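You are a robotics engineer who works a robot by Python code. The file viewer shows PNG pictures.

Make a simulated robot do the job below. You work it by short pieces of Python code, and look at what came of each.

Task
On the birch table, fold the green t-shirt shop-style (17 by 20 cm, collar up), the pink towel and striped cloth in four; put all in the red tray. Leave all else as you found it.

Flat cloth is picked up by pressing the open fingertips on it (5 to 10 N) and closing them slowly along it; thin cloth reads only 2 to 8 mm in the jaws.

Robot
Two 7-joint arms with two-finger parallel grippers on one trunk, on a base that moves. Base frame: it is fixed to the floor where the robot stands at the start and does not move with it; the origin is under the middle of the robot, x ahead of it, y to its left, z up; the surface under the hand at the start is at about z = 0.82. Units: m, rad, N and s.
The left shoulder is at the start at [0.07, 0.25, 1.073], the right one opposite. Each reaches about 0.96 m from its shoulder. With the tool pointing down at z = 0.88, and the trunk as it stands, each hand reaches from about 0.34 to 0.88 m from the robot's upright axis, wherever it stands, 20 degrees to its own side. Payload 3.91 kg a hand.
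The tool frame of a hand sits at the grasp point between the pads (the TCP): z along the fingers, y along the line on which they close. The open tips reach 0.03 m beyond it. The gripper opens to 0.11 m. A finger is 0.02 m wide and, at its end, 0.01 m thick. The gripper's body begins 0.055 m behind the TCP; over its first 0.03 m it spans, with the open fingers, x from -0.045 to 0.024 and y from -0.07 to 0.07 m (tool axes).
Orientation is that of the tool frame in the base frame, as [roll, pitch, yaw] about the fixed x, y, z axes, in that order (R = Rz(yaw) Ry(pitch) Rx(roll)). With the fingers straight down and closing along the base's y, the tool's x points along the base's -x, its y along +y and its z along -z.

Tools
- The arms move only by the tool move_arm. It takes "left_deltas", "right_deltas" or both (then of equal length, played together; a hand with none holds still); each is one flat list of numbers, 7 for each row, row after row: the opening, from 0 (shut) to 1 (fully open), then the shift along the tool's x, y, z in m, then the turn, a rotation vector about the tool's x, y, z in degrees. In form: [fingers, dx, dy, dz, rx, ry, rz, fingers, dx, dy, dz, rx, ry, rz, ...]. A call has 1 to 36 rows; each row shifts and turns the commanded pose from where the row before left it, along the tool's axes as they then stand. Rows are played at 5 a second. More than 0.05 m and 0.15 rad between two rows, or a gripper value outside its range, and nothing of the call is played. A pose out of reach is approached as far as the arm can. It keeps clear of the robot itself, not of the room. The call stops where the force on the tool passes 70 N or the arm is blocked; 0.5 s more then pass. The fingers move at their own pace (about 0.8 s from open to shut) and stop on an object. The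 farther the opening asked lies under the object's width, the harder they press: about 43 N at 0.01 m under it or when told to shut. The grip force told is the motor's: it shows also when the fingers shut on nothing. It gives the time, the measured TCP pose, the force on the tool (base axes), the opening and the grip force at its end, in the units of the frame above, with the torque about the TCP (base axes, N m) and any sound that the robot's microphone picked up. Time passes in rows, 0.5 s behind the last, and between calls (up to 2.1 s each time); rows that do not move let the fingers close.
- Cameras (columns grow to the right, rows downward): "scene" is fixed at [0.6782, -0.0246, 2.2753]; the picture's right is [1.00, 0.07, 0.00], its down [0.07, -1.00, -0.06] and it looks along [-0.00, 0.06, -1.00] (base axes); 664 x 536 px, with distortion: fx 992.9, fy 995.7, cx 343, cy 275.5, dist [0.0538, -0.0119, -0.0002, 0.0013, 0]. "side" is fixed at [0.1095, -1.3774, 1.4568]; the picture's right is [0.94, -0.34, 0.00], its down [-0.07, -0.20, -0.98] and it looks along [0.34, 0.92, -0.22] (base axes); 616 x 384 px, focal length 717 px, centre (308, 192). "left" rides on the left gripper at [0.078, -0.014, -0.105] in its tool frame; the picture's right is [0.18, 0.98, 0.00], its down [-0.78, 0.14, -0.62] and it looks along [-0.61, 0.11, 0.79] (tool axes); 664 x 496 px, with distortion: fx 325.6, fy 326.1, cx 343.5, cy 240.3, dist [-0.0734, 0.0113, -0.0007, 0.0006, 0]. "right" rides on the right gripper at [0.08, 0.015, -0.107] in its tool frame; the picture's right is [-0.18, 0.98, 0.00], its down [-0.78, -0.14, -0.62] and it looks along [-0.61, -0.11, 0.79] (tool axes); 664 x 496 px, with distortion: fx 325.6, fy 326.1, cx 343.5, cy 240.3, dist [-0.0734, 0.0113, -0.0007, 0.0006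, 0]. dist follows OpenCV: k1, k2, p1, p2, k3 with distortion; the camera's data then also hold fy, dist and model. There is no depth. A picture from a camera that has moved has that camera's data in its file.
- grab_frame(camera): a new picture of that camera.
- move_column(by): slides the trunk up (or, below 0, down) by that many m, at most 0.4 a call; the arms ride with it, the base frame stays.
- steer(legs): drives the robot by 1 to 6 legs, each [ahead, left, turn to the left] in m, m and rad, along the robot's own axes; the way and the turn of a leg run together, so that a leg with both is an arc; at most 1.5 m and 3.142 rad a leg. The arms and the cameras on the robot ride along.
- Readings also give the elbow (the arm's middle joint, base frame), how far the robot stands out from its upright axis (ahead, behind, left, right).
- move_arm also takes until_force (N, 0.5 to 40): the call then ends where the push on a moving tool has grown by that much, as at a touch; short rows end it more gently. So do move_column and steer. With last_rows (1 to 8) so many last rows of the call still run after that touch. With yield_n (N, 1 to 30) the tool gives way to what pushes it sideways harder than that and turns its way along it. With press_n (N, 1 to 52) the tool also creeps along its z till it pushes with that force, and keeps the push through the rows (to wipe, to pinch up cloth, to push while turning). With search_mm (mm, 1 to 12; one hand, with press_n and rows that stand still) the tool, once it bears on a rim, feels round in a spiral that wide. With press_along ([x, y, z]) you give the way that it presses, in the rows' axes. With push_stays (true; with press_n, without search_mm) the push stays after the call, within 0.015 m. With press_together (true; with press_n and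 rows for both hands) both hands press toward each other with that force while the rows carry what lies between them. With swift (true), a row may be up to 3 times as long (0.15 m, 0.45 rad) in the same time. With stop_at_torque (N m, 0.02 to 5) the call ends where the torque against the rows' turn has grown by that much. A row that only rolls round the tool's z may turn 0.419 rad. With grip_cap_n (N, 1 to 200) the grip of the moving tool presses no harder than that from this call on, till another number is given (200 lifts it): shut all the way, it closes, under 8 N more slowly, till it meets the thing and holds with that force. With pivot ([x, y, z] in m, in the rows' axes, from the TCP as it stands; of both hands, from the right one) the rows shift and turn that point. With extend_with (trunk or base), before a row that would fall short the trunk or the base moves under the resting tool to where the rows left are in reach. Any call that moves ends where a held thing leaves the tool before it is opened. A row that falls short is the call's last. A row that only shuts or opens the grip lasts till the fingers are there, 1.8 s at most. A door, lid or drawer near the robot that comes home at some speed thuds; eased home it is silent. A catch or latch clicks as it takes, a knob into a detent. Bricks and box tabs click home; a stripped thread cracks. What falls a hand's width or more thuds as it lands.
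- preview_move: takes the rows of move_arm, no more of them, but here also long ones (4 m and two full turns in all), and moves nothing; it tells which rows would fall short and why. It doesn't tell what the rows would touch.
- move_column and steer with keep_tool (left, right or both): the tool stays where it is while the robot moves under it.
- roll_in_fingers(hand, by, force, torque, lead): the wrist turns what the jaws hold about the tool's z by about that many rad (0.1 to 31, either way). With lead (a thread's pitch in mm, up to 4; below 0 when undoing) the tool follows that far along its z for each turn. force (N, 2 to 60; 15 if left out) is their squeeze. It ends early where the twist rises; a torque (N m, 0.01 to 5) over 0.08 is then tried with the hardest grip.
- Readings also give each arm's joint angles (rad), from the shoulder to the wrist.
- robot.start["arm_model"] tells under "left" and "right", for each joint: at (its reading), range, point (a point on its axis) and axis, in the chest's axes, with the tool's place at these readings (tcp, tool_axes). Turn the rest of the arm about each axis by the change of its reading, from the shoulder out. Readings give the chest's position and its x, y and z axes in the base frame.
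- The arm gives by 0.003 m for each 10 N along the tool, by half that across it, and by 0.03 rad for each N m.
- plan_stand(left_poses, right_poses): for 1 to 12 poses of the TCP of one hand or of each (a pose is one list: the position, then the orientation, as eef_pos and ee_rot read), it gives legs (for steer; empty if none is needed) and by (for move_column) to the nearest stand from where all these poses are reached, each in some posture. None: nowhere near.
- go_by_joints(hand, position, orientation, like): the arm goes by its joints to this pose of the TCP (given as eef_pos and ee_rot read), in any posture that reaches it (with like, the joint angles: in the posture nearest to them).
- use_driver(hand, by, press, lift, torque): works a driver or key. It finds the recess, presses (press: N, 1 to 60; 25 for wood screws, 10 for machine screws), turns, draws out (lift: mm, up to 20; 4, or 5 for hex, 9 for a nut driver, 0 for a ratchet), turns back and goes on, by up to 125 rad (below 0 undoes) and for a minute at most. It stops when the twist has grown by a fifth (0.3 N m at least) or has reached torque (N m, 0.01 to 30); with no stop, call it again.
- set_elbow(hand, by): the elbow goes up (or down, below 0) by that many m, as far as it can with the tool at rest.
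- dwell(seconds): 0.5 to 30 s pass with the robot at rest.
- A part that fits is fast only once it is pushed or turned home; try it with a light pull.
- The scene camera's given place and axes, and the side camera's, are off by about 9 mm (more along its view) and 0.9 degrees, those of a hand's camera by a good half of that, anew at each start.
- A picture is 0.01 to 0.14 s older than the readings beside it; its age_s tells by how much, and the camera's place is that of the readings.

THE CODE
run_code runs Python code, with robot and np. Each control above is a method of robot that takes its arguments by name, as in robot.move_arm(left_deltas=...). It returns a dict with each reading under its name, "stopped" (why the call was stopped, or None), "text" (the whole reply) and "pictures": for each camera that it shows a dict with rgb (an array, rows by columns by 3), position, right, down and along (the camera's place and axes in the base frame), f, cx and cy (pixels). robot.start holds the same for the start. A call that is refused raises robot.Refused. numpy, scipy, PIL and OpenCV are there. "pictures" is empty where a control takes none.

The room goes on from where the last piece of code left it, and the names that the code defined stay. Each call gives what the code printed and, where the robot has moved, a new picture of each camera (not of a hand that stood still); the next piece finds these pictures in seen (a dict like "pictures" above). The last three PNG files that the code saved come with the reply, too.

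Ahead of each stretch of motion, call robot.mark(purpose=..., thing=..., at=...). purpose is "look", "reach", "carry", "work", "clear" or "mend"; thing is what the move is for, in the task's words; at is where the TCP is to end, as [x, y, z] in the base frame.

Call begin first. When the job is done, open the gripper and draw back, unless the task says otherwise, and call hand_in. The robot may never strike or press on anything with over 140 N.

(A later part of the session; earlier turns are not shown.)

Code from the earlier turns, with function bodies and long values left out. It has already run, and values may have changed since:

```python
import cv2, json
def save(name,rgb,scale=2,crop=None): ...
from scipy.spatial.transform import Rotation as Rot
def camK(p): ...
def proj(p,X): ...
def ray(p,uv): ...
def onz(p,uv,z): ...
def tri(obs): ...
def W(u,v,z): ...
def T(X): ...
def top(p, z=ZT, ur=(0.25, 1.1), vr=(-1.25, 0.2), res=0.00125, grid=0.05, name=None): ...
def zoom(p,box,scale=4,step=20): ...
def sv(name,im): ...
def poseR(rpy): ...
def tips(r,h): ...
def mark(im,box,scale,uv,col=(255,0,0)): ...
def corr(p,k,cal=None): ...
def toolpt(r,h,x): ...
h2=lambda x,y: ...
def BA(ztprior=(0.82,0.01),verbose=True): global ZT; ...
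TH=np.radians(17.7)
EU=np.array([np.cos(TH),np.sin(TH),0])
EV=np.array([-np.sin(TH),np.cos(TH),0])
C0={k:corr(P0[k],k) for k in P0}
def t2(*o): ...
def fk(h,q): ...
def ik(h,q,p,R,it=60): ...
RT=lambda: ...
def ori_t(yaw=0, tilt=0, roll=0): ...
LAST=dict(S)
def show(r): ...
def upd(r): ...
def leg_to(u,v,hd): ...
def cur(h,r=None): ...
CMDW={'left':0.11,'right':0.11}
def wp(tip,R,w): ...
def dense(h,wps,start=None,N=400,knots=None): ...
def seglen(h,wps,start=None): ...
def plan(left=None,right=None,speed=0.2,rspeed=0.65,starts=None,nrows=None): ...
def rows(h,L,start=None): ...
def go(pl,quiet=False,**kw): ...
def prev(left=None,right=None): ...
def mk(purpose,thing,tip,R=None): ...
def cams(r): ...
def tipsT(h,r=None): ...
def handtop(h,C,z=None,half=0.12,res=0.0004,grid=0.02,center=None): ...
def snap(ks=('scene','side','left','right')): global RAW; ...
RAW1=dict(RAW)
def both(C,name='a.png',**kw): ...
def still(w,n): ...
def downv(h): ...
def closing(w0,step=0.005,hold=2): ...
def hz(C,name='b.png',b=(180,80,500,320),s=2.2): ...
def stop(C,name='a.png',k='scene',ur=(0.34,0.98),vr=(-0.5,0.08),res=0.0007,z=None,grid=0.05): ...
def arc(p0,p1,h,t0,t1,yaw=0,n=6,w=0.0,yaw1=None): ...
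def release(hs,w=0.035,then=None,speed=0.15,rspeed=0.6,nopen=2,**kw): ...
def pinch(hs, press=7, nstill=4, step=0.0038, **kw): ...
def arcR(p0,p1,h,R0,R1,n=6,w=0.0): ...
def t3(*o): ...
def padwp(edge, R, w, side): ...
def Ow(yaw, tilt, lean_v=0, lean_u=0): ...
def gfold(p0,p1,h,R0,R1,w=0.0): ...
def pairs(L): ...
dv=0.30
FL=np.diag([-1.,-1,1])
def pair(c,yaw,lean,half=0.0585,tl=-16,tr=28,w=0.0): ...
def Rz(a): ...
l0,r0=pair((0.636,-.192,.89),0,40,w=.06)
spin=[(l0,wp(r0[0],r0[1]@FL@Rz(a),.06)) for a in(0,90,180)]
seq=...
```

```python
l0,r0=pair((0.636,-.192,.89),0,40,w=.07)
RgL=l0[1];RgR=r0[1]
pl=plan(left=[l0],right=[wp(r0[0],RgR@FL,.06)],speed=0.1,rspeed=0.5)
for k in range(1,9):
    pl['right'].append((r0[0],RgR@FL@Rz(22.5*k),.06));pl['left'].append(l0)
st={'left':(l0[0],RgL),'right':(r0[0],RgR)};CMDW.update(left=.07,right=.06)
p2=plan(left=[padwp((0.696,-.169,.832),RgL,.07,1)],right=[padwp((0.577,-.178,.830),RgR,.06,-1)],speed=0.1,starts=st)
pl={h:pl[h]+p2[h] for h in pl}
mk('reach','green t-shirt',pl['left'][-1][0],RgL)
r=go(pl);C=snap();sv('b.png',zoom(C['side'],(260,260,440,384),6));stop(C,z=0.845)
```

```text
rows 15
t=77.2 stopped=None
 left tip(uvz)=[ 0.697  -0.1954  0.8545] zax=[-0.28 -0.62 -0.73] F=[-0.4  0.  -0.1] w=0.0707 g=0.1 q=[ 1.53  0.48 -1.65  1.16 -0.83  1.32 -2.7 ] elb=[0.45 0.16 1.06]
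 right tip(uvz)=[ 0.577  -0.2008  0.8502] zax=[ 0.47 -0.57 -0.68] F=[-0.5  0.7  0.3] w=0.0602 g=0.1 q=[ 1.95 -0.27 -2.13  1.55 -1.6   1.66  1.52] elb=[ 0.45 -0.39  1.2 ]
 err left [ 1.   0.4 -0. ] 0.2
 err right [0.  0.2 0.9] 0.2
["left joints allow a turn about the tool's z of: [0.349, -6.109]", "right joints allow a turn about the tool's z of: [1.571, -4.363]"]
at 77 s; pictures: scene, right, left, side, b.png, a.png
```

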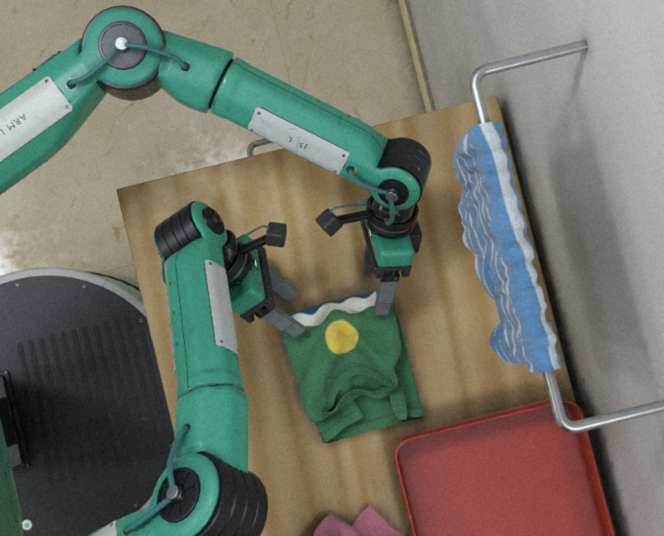

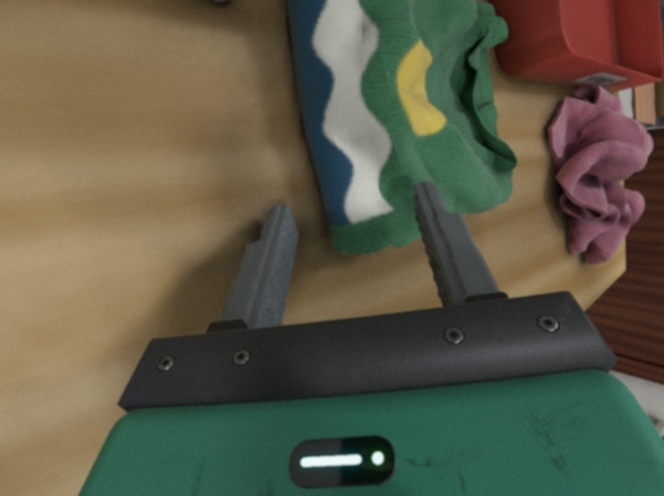

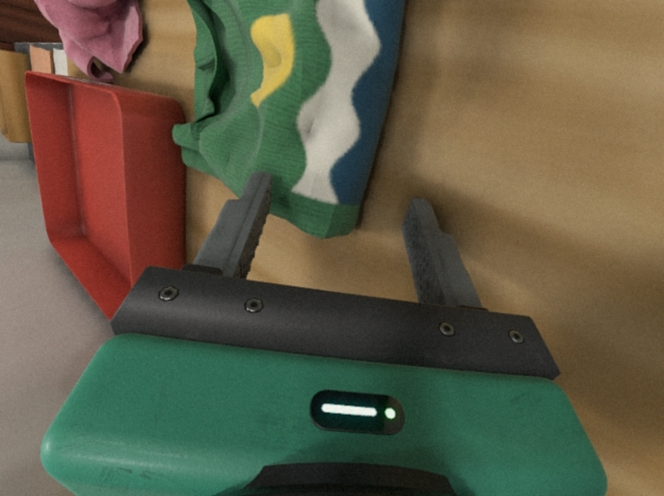

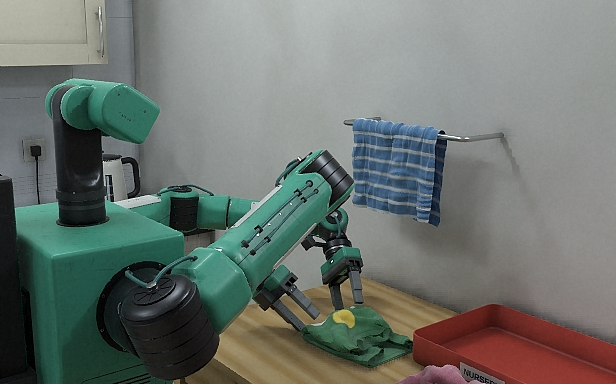

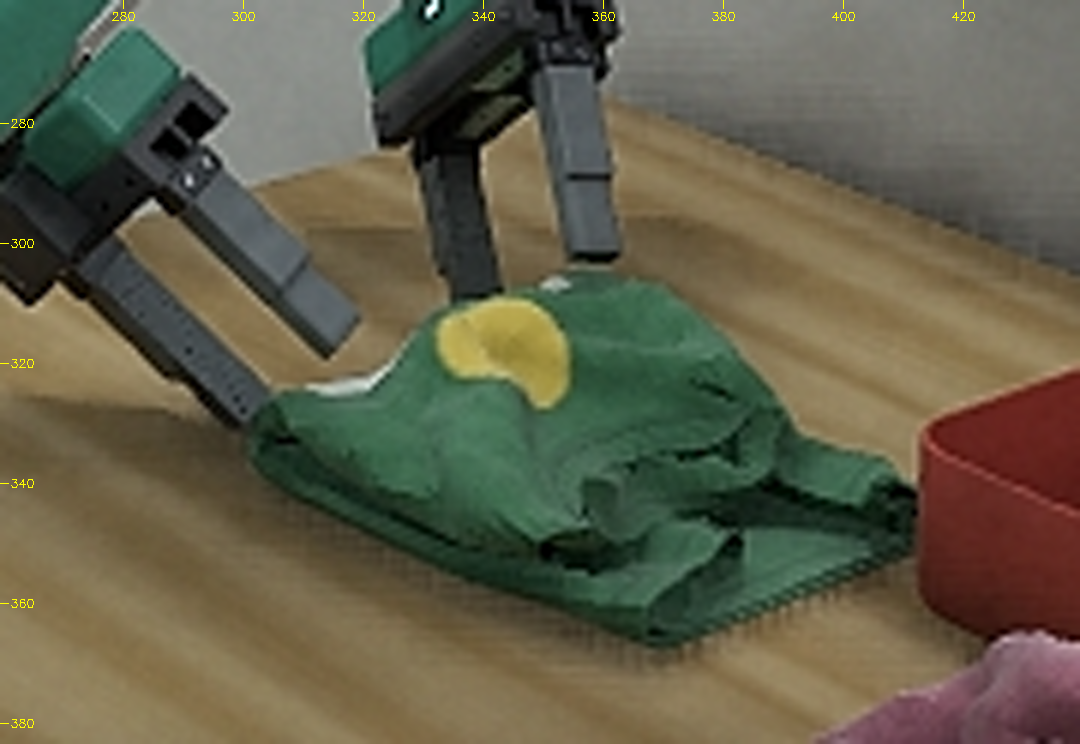

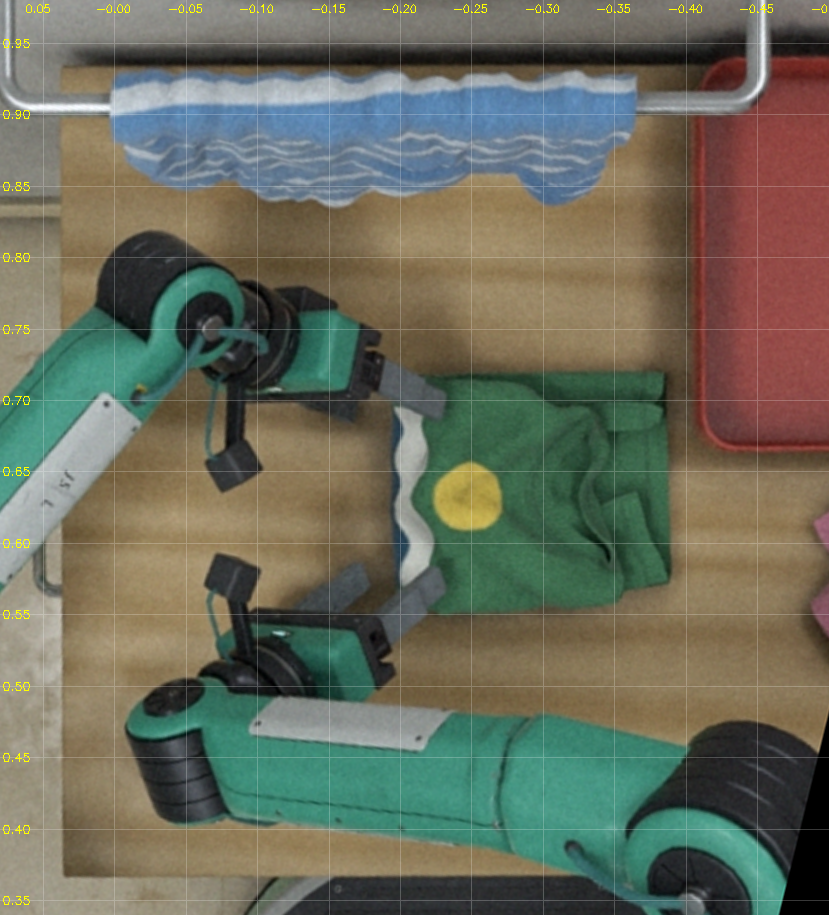

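```python
n=9;L=[];Rr=[]
for i in range(1,n+1):
    s=i/n
    L.append(padwp((0.696,-.169-0.052*s,.8315+0.002*s*s),RgL,.07-0.06*s,1))
    Rr.append(padwp((0.577,-.178-0.045*s,.8295+0.002*s*s),RgR,.06-0.052*s,-1))
L+=[(L[-1][0],RgL,0.0)]*2;Rr+=[(Rr[-1][0],RgR,0.0)]*2
mk('work','green t-shirt',L[-1][0],RgL)
r=go({'left':L,'right':Rr});C=snap();sv('b.png',zoom(C['side'],(260,260,440,384),6));stop(C,z=0.845)
```

```text
rows 11
t=79.4 stopped=stopped in row 9 (right hand): the held thing left the tool; the commanded pose is now the measured one
 left tip(uvz)=[ 0.6958 -0.2247  0.8371] zax=[-0.27 -0.61 -0.74] F=[-1.   0.1  1.4] w=0.0106 g=2.3 q=[ 1.52  0.42 -1.67  1.14 -0.83  1.27 -2.69] elb=[0.46 0.14 1.05]
 right tip(uvz)=[ 0.5766 -0.2257  0.8338] zax=[ 0.47 -0.57 -0.67] F=[-0.5  1.5  1.1] w=0.0074 g=10.8 q=[ 1.95 -0.24 -2.17  1.61 -1.62  1.62  1.56] elb=[ 0.46 -0.4   1.2 ]
 err left [-0.2  0.1  0.4] 0.4
 err right [-0.4  0.4 -0.3] 0.3
["left joints allow a turn about the tool's z of: [0.349, -6.109]", "right joints allow a turn about the tool's z of: [1.571, -4.538]", 'stopped in row 9 (right hand): the held thing left the tool; the commanded pose is now the measured one']
at 79 s; pictures: scene, right, left, side, b.png, a.png
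```

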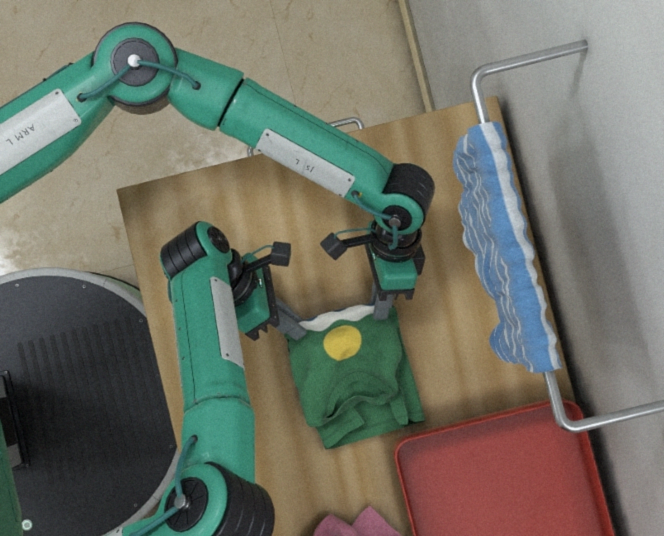

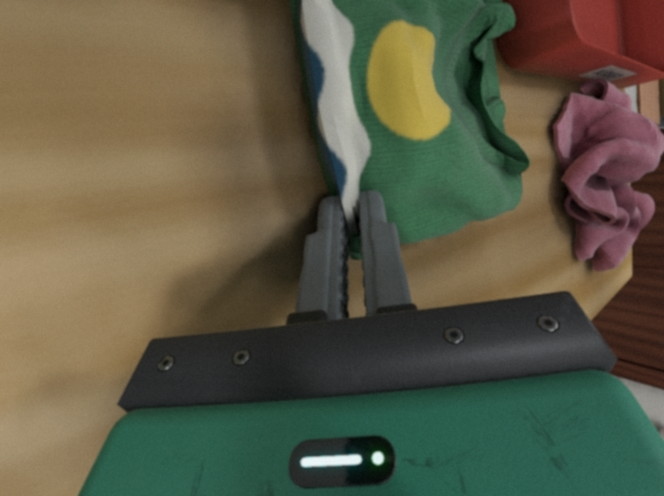

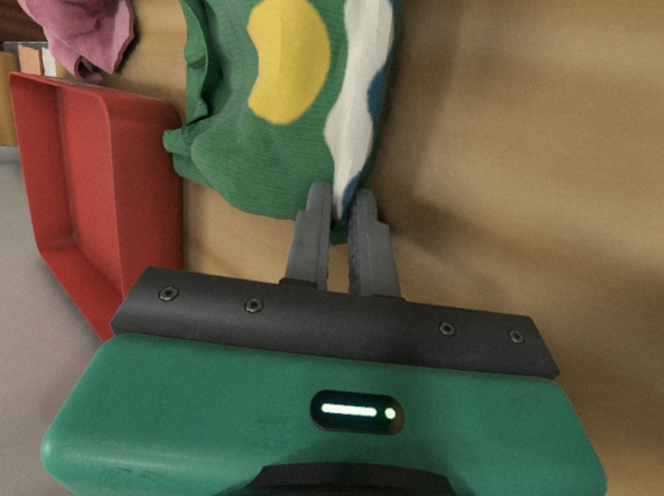

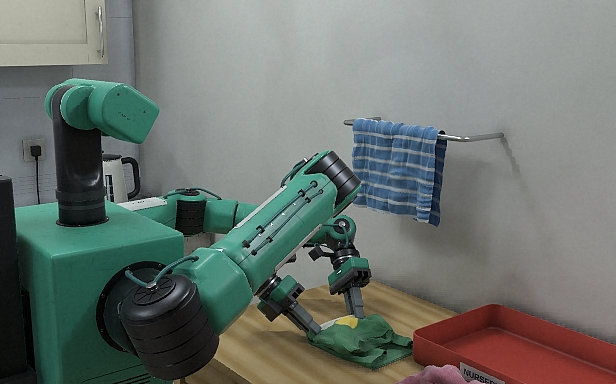

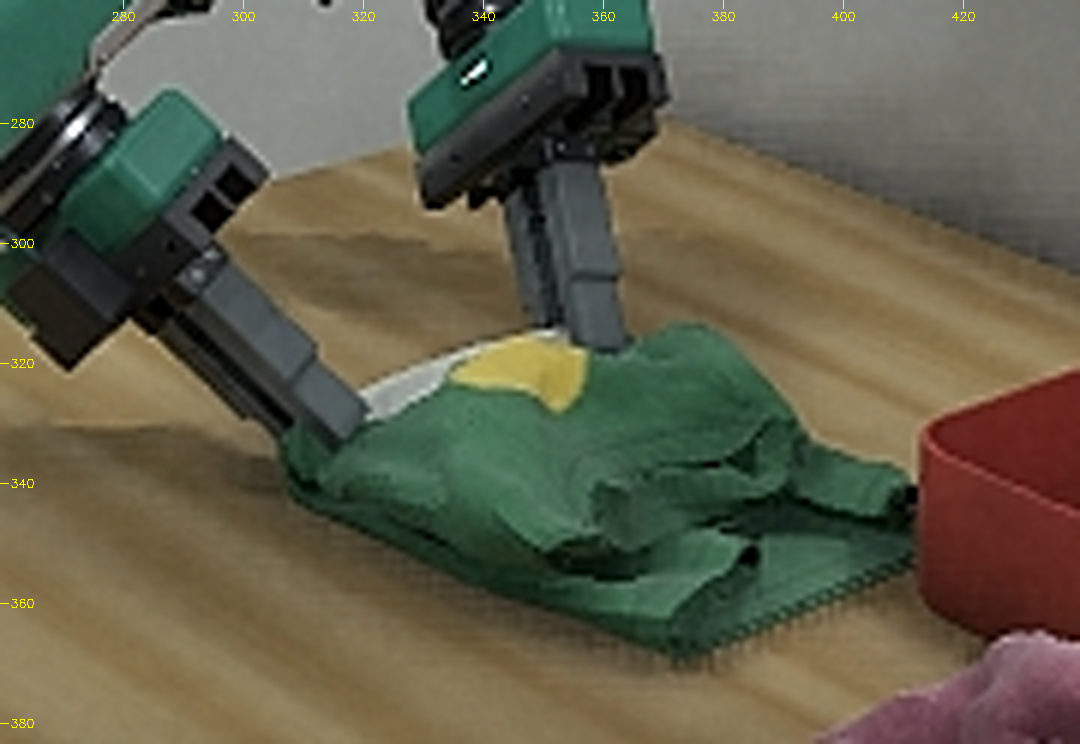

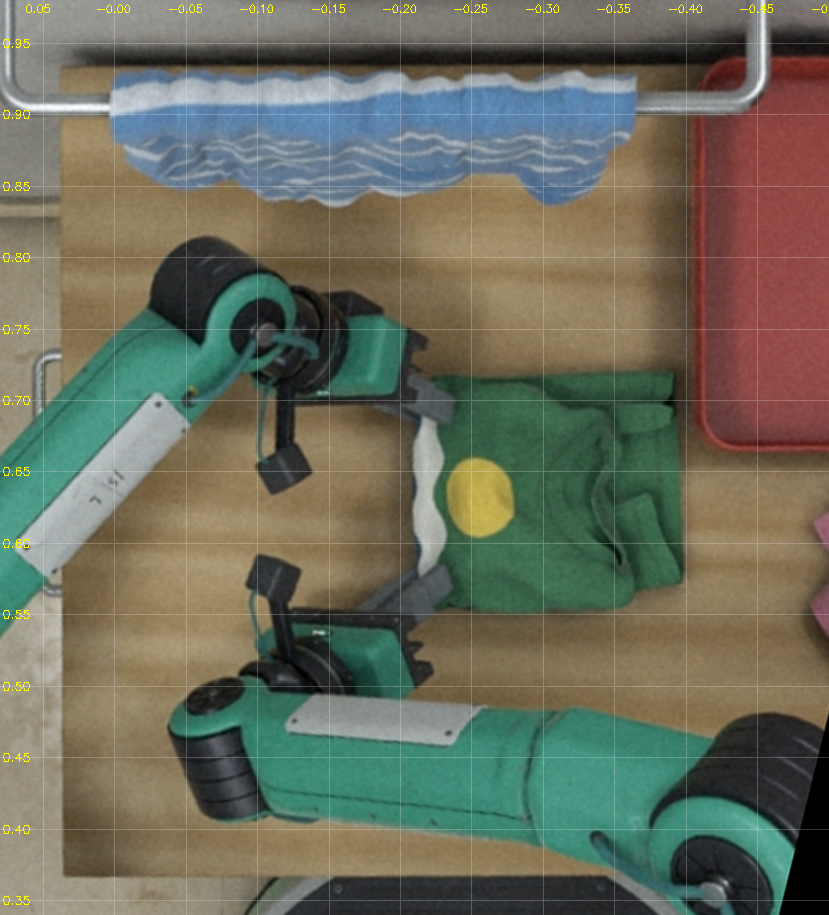

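```python
r=upd(robot.move_arm(left_deltas=still(0,1),right_deltas=still(0,1)));show(r);CMDW.update(left=0,right=0)
if r['left_width']>0.003 and r['right_width']>0.003:
    seq=[pair((0.636,-.235,.87),0,35,0.060),pair((0.625,-.30,.98),8,22,0.060),pair((0.61,-.335,1.085),45,12,0.060),pair((0.64,-.37,1.125),90,12,0.060)]
    pl=plan(**pairs(seq),speed=0.15,rspeed=0.5)
    mk('carry','green t-shirt',seq[-1][0][0],seq[-1][0][1])
    r=go(pl)
C=snap();sv('b.png',zoom(C['side'],(200,100,480,384),3.5))
```

```text
t=84.5 stopped=None
 left tip(uvz)=[ 0.6959 -0.2248  0.8379] zax=[-0.28 -0.62 -0.74] F=[-1.2  0.2  1.9] w=0.0051 g=43.2 q=[ 1.52  0.42 -1.67  1.14 -0.83  1.27 -2.69] elb=[0.46 0.14 1.05]
 right tip(uvz)=[ 0.5767 -0.2258  0.8338] zax=[ 0.47 -0.57 -0.67] F=[-0.5  1.5  1.1] w=0.0074 g=10.7 q=[ 1.95 -0.24 -2.17  1.61 -1.62  1.62  1.56] elb=[ 0.46 -0.4   1.2 ]
rows 23
t=90.4 stopped=None
 left tip(uvz)=[ 0.6393 -0.3109  1.1239] zax=[ 0.2  -0.27 -0.94] F=[-0.2 -0.4 -0.1] w=0.0048 g=43.1 q=[ 2.35  0.21 -2.01  1.41 -0.81  1.16 -0.59] elb=[0.38 0.05 1.34]
 right tip(uvz)=[ 0.6399 -0.4291  1.1255] zax=[ 0.18  0.47 -0.86] F=[-0.3  0.6  0.2] w=0.0067 g=7.5 q=[ 2.05  0.82 -1.6   1.63 -1.05  1.36 -0.74] elb=[ 0.35 -0.79  1.21]
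 err left [-0.7 -0.9 -1.1] 0.2
 err right [-0.1  0.9  0.5] 0.3
["left joints allow a turn about the tool's z of: [2.618, -4.014]", "right joints allow a turn about the tool's z of: [4.189, -2.269]"]
at 91 s; pictures: scene, right, left, side, b.png
```

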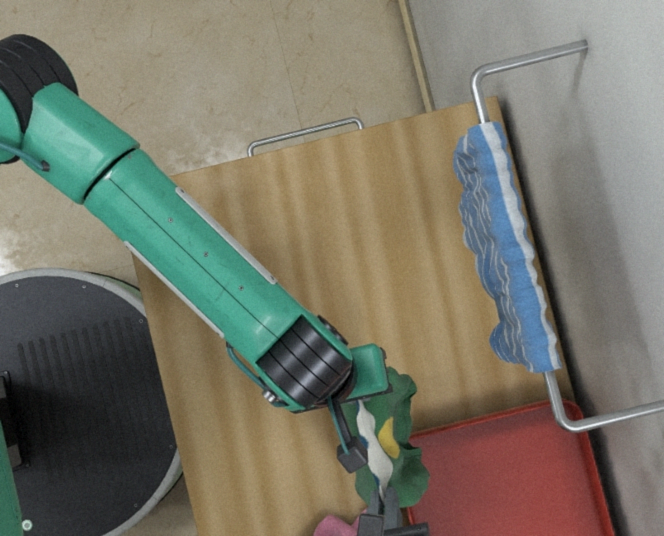

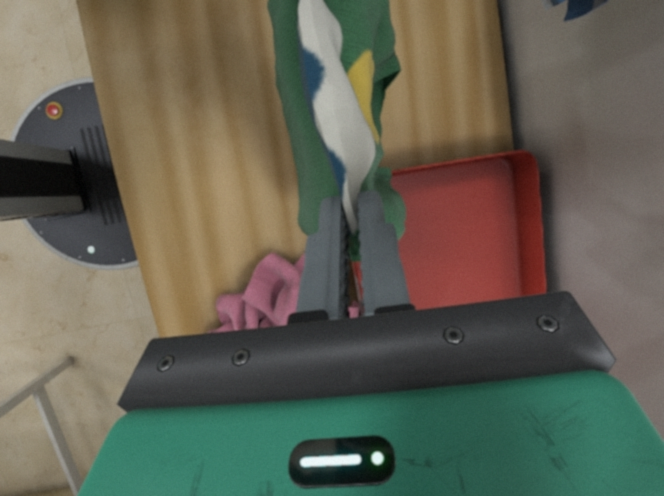

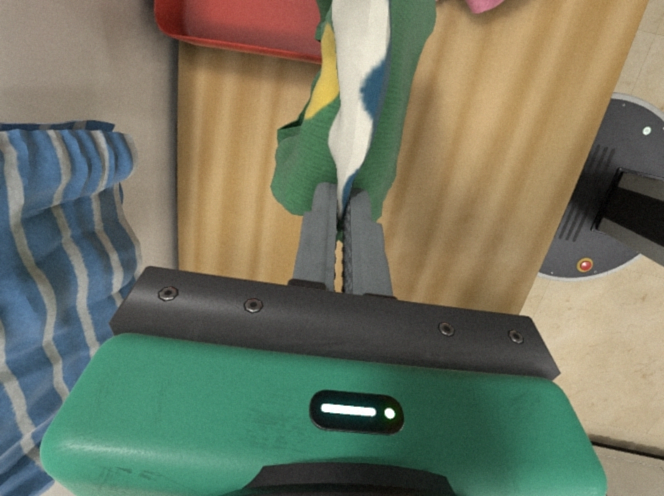

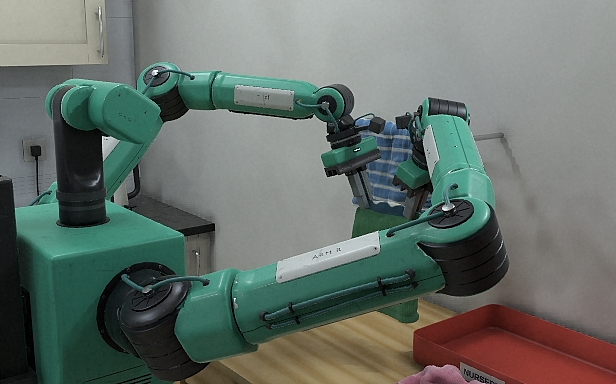

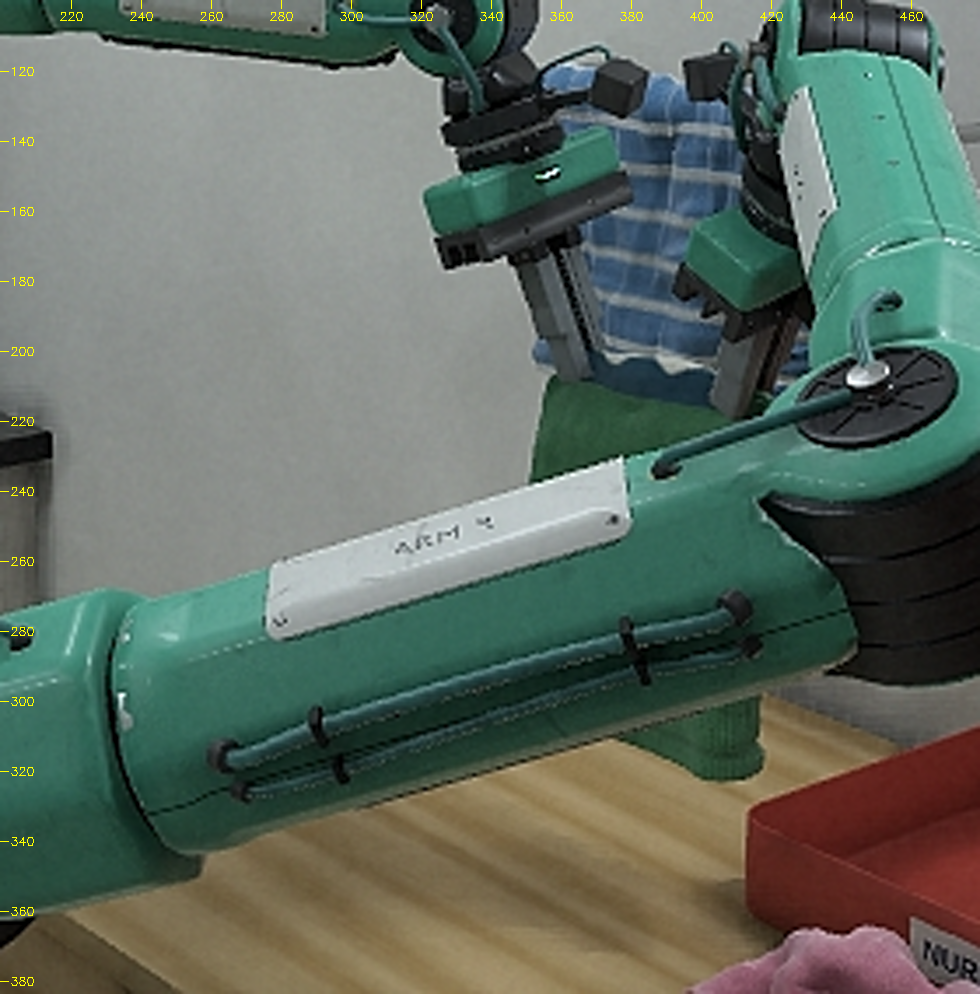

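```python
def onplane(p,uv,n,d):
    c,v=ray(p,uv);n=np.array(n,float);return c+v*((d-c@n)/(v@n))[:,None]
print('bottom',T(onplane(C['side'],[[408,322]],EV,-0.44)))
i1=top(C['right'],0.0,(-0.6,1.0),(-1.9,0.2),0.003,0.2)
sv('a.png',i1)
print(T(onz(C['right'],[[72,358],[0,412],[38,388],[78,494]],0.015)))
print('door',T(onz(C0['right'],[[30,45],[172,195]],0.0)))
sv('b.png',zoom(C['right'],(0,200,240,496),3))
```

```text
bottom [[ 0.6322 -0.44    0.9152]]
[[-0.4226 -0.8967  0.015 ]
 [-0.7947 -1.0734  0.015 ]
 [-0.6023 -0.9981  0.015 ]
 [-0.6167 -1.5284  0.015 ]]
door [[-0.1989 -1.4755  0.    ]
 [ 0.6181 -1.4617  0.    ]]
at 91 s; pictures: a.png, b.png
```

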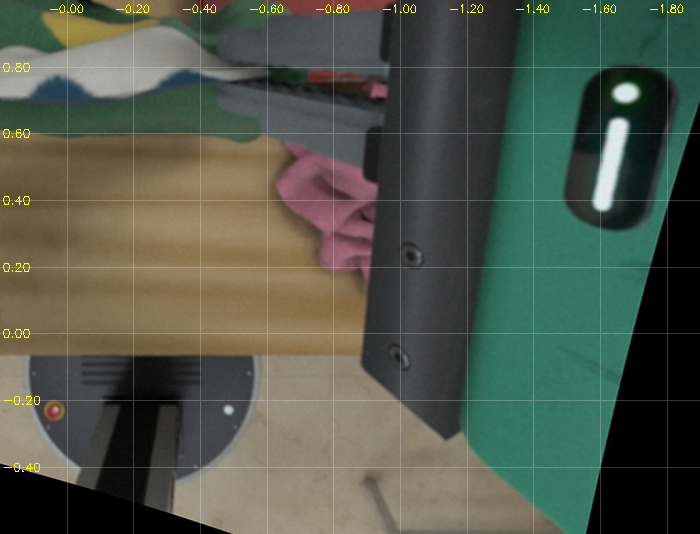

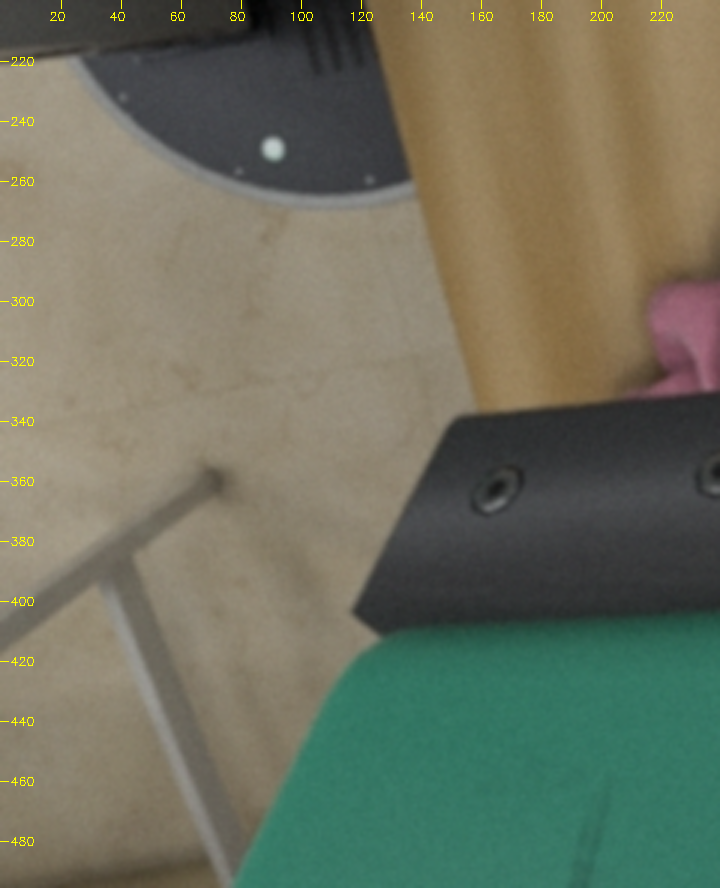

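```python
leg=leg_to(0.025,-0.56,TH);print(leg)
mk('carry','green t-shirt',(0.64,-.61,1.124),cur('left')[1])
r=upd(robot.steer(legs=[leg]));show(r)
x,y,t=r['robot x, y, heading'];print(T([x,y,0]),np.degrees(t))
seq=[pair((0.78,-.672,1.12),90,20,0.060),pair((0.872,-.672,1.085),90,24,0.060),pair((0.875,-.672,1.055),90,24,0.060)]
pl=plan(**pairs(seq),speed=0.14,rspeed=0.5);prev(**pl)
```

```text
[-0.0009471046095203301, -0.297198896002844, -0.005076722397003686]
t=93.2 stopped=None
 left tip(uvz)=[ 0.6398 -0.6101  1.1235] zax=[ 0.2  -0.27 -0.94] F=[-0.1 -0.2 -0.3] w=0.0048 g=42.6 q=[ 2.35  0.2  -2.01  1.41 -0.81  1.16 -0.59] elb=[ 0.38 -0.24  1.34]
 right tip(uvz)=[ 0.64   -0.7286  1.1247] zax=[ 0.19  0.47 -0.86] F=[0.3 0.4 0. ] w=0.0067 g=7.3 q=[ 2.05  0.82 -1.6   1.63 -1.05  1.36 -0.74] elb=[ 0.35 -1.09  1.2 ]
[ 0.0223 -0.5584  0.    ] 18.334649444186343
every row is in reach
at 93 s; pictures: scene, right, left, side
```

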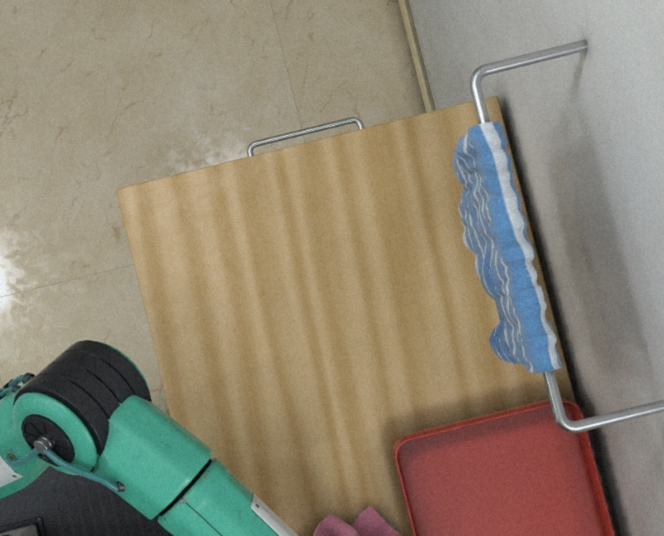

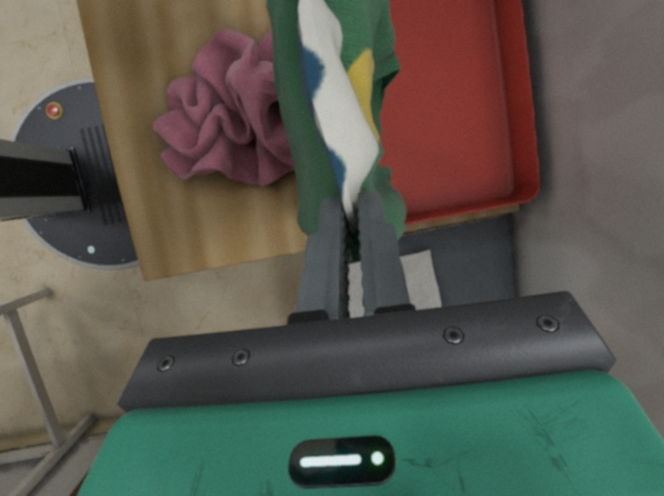

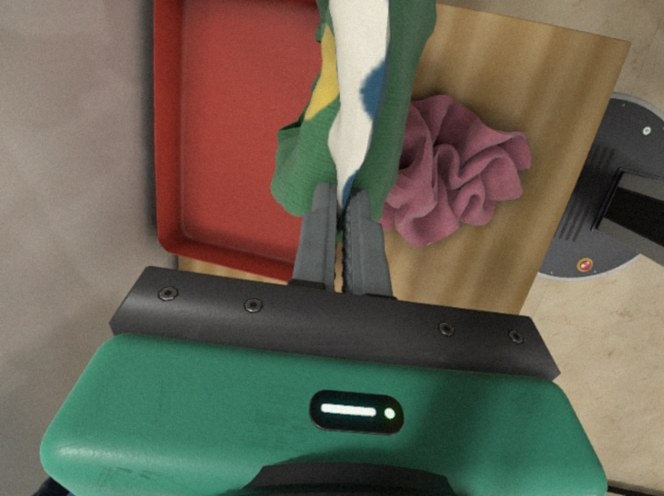

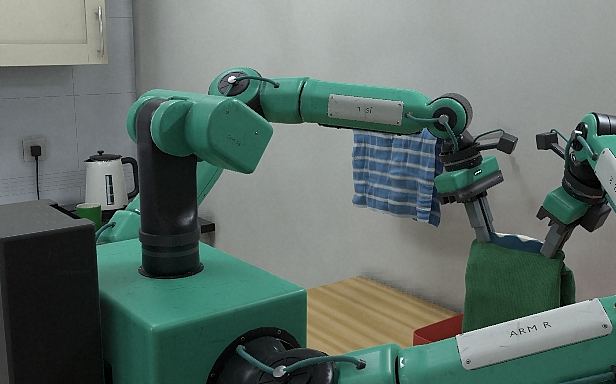

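```python
C=snap();CT1=dict(C)
i1=top(C['left'],0.877,(0.4,1.0),(-0.88,-0.36),0.0009,0.05);i2=top(C['right'],0.877,(0.4,1.0),(-0.88,-0.36),0.0009,0.05)
sv('a.png',np.hstack([i1,i2]))
print(T(onplane(C['side'],[[466,270],[464,325],[560,280]],EU,0.63)))
```

```text
[[ 0.63   -0.5762  1.0563]
 [ 0.63   -0.5775  0.955 ]
 [ 0.63   -0.7578  1.088 ]]
at 94 s; pictures: a.png
```

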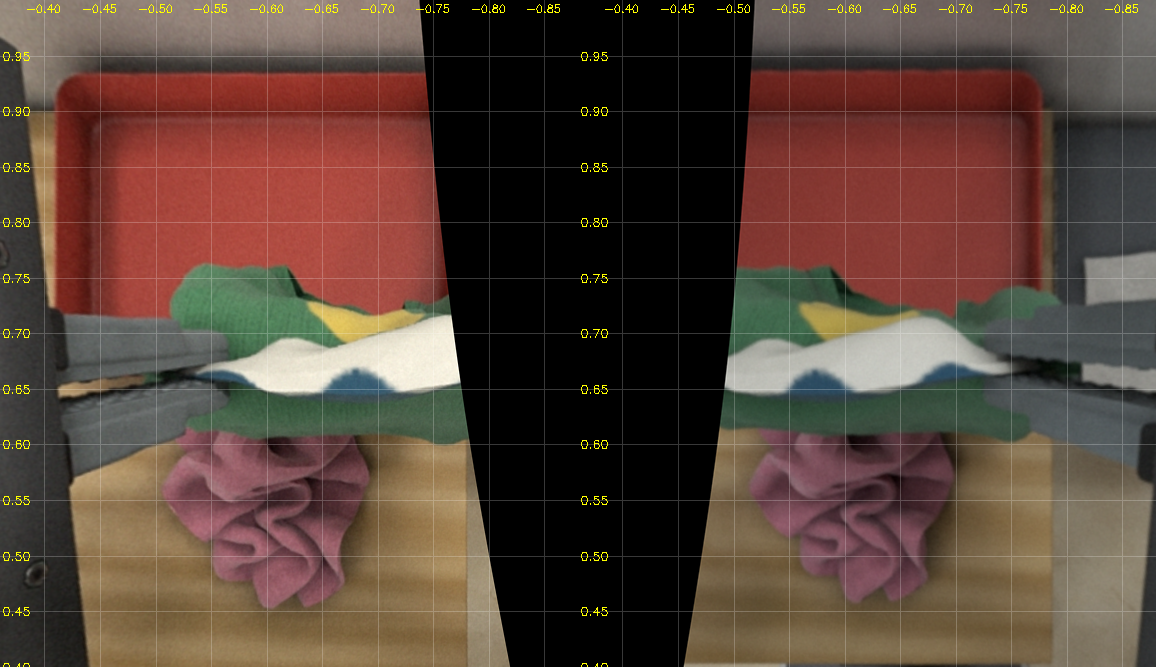

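```python
def boxpts(x,y,z,n=5):
    g=np.meshgrid(np.linspace(*x,n),np.linspace(*y,n),np.linspace(*z,n));return np.stack([a.ravel() for a in g],1)
def handpts(h,w):
    P=[]
    for s in(-1,1):
        P.append(boxpts((-.01,.01),(s*w/2,s*(w/2+.0095)),(-.022,0),4));P.append(boxpts((-.011,.011),(s*w/2,s*(w/2+.018)),(-.085,-.022),7))
    P.append(boxpts((-.045,.024),(-.064,.064),(-.125,-.085),9));P.append(boxpts((-.065,-.04),(-.022,.022),(-.15,-.105)))
    cy=-.014 if h=='left' else .015
    P.append(boxpts((.058,.1),(cy-.02,cy+.02),(-.16,-.115)));P.append(boxpts((-.05,.05),(-.05,.05),(-.27,-.17)))
    return np.vstack(P)
def dbox(X,lo,hi): return np.linalg.norm(np.maximum(0,np.maximum(np.array(lo)-X,X-np.array(hi))),axis=1).min()
OBS={'trayN':((.664,-.776,.8),(.669,-.408,.878)),'trayF':((.93,-.776,.8),(.936,-.408,.878)),'trayL':((.664,-.413,.8),(.936,-.408,.878)),'trayR':((.664,-.776,.8),(.936,-.771,.878)),
     'wall':((.948,-2,0),(2,2,3)),'rail':((.83,-.395,1.238),(.847,0.0,1.254)),'brR':((.83,-.395,1.238),(.95,-.378,1.254)),'brL':((.83,-.02,1.238),(.95,-.003,1.254))}
def clear(pl,thr=0.03):
    for h,L in pl.items():
        best={}
        for i,(p,R,w) in enumerate(L):
            hp=handpts(h,max(w,.004));X=p+hp@R.T
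            d={k:dbox(X,*b) for k,b in OBS.items()};d['table(body)']=X[hp[:,2]<-0.03][:,2].min()-0.82
            for k,x in d.items():
                if x<best.get(k,(9,0))[0]:best[k]=(round(float(x),3),i)
        print(h,{k:v for k,v in best.items() if v[0]<thr})
    if len(pl)==2:
        from scipy.spatial import cKDTree
        ds=[cKDTree(a[0]+handpts('left',a[2])@a[1].T).query(b[0]+handpts('right',b[2])@b[1].T)[0].min() for a,b in zip(pl['left'],pl['right'])]
        print('hands',round(min(ds),3),int(np.argmin(ds)))
vc=-.671
seq=[pair((0.77,vc,1.118),90,20,0.060),pair((0.872,vc,1.075),90,28,0.060),pair((0.882,vc,1.04),90,28,0.060),pair((0.852,vc,.995),90,28,0.060),pair((0.79,vc,.925),90,30,0.060),pair((0.742,vc,.852),90,30,0.060)]
pl=plan(**pairs(seq),speed=0.13,rspeed=0.5);prev(**pl);clear(pl);print(len(pl['left']))
```

```text
every row is in reach
left {'trayN': (0.01, 21)}
right {'trayN': (0.012, 21), 'trayR': (0.005, 21)}
hands 0.022 0
22
at 94 s; pictures: scene, side
```

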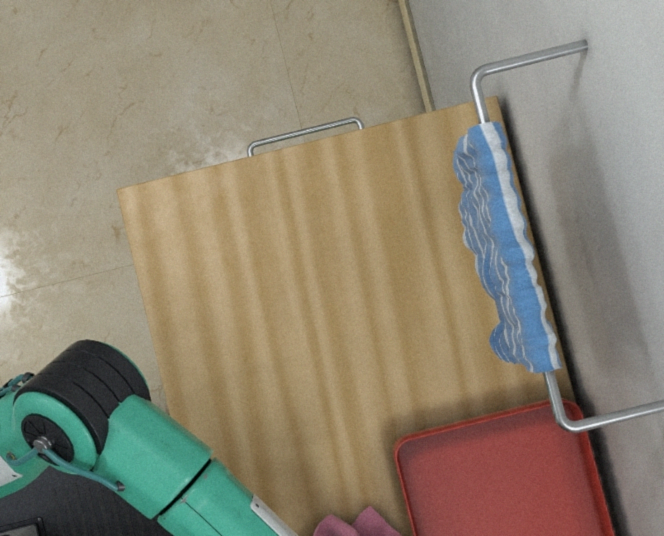

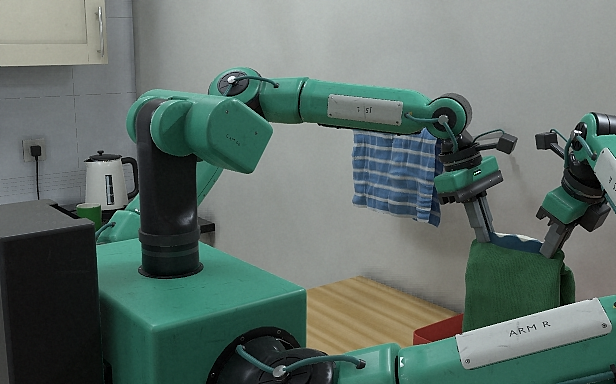

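```python
vc=-.668
seq=[pair((0.77,vc,1.118),90,20,0.060),pair((0.872,vc,1.075),90,28,0.060),pair((0.882,vc,1.04),90,28,0.060),pair((0.852,vc,.995),90,28,0.060),pair((0.79,vc,.925),90,28,0.060),pair((0.745,vc,.862),90,27,0.060)]
pl=plan(**pairs(seq),speed=0.12,rspeed=0.5);clear(pl)
mk('carry','green t-shirt',seq[-1][0][0],seq[-1][0][1])
r=go(pl);C=snap()
i1=top(C['left'],0.845,(0.6,1.0),(-0.85,-0.45),0.0006,0.05);i2=top(C['right'],0.845,(0.6,1.0),(-0.85,-0.45),0.0006,0.05)
sv('a.png',np.hstack([i1,i2]))
```

```text
left {'trayN': (0.018, 22)}
right {'trayN': (0.017, 22), 'trayR': (0.014, 22)}
hands 0.022 0
rows 23
t=99.1 stopped=None
 left tip(uvz)=[ 0.7452 -0.6077  0.8618] zax=[ 0.44 -0.28 -0.86] F=[-0.3 -0.2  0. ] w=0.0048 g=43.3 q=[ 1.97  0.14 -2.22  1.46 -1.48  0.64 -0.31] elb=[ 0.46 -0.27  1.22]
 right tip(uvz)=[ 0.745  -0.7263  0.8621] zax=[ 0.4   0.47 -0.79] F=[-0.4  0.2  0.7] w=0.0067 g=6.7 q=[ 1.65  0.8  -1.77  1.62 -1.48  0.76 -0.9 ] elb=[ 0.39 -1.08  1.09]
 err left [ 0.2  0.3 -0.2] 0.1
 err right [-0.   1.7  0.1] 0.3
["left joints allow a turn about the tool's z of: [2.618, -3.491]", "right joints allow a turn about the tool's z of: [4.363, -2.094]"]
at 99 s; pictures: scene, right, left, side, a.png
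```

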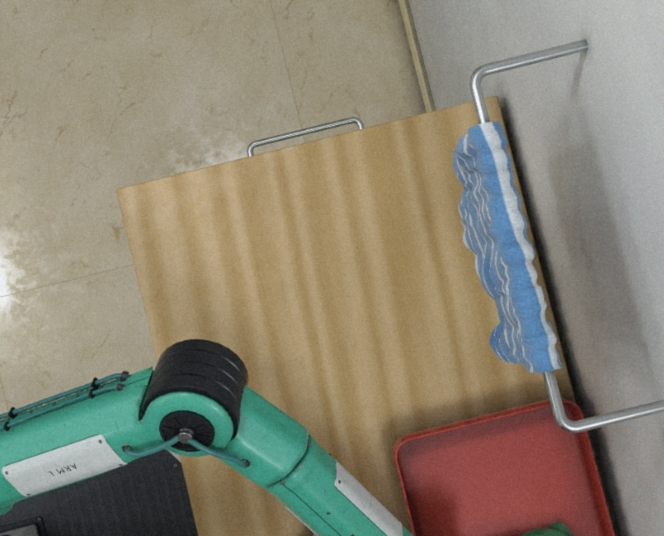

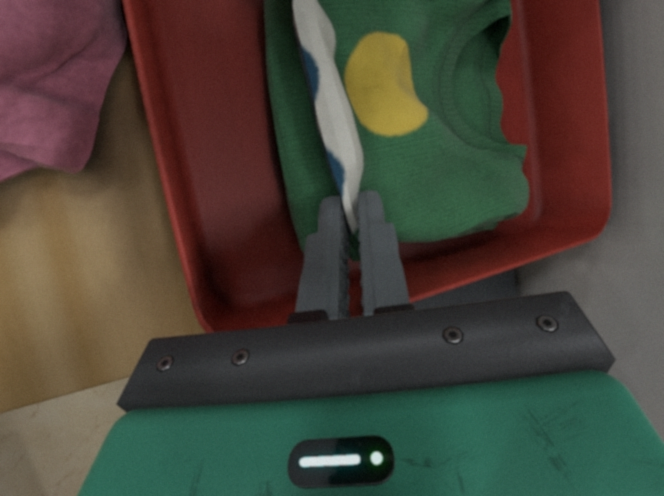

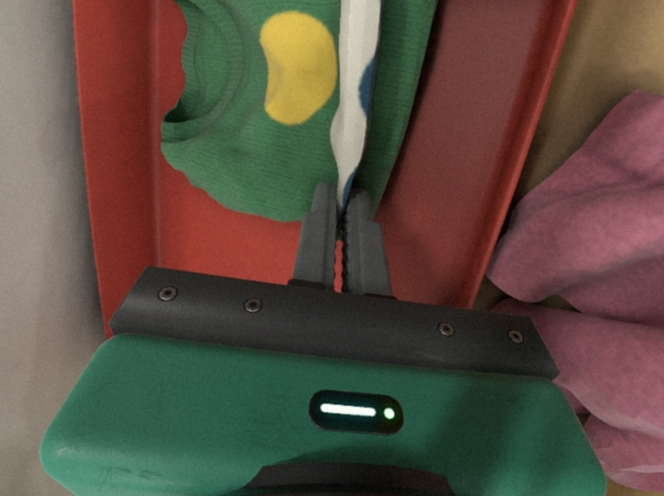

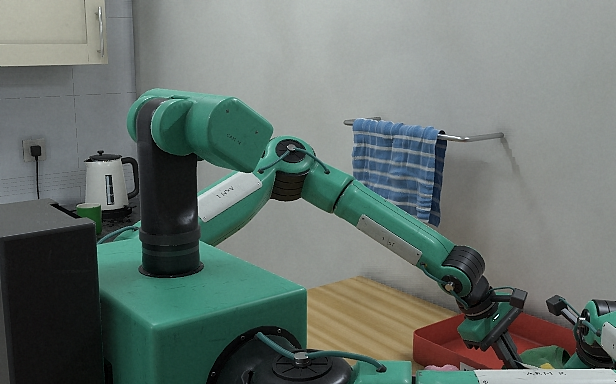

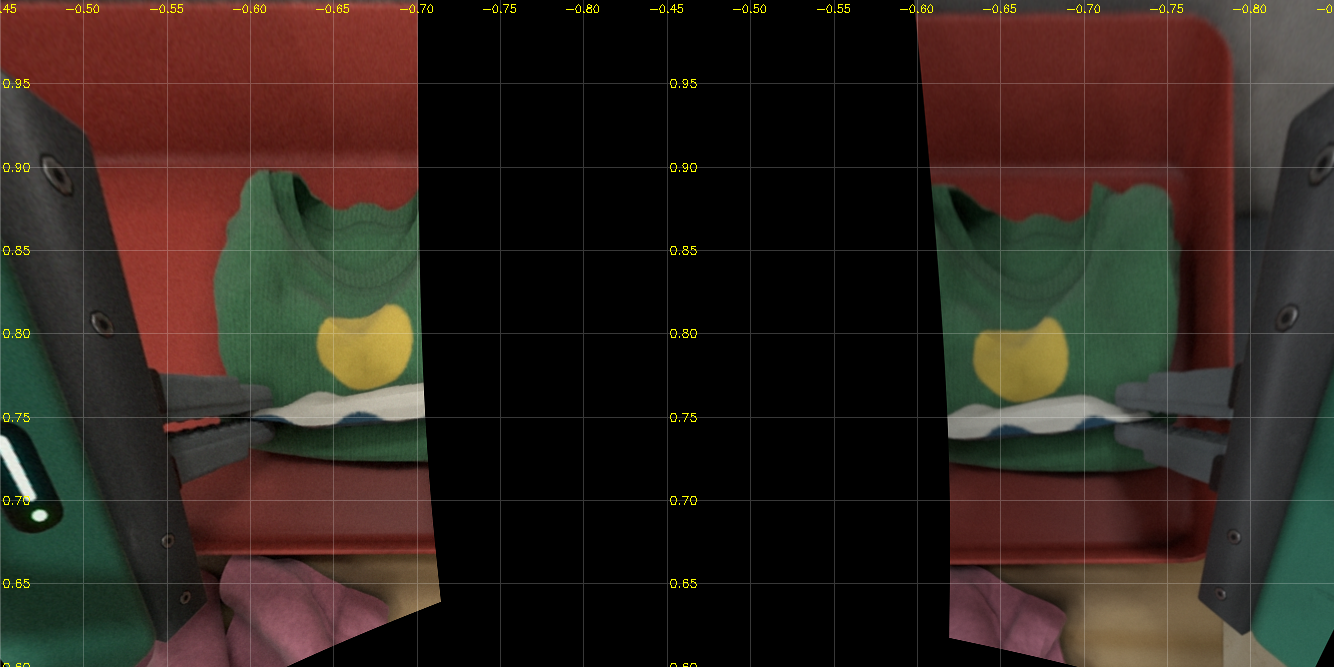

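```python
show(LAST)
C=snap();CT2=dict(C)
sv('a.png',np.hstack([zoom(CT1['left'],(360,75,550,265),3.6),zoom(CT1['right'],(135,10,325,200),3.6)]))
sv('b.png',np.hstack([zoom(C0['right'],(205,125,340,260),5),cv2.resize(zoom(RAW1['right'],(0,150,240,390),2.8),(675,675))]))
```

```text
t=99.1 stopped=None
 left tip(uvz)=[ 0.7452 -0.6077  0.8618] zax=[ 0.44 -0.28 -0.86] F=[-0.3 -0.2  0. ] w=0.0048 g=43.3 q=[ 1.97  0.14 -2.22  1.46 -1.48  0.64 -0.31] elb=[ 0.46 -0.27  1.22]
 right tip(uvz)=[ 0.745  -0.7263  0.8621] zax=[ 0.4   0.47 -0.79] F=[-0.4  0.2  0.7] w=0.0067 g=6.7 q=[ 1.65  0.8  -1.77  1.62 -1.48  0.76 -0.9 ] elb=[ 0.39 -1.08  1.09]
at 99 s; pictures: a.png, b.png
```

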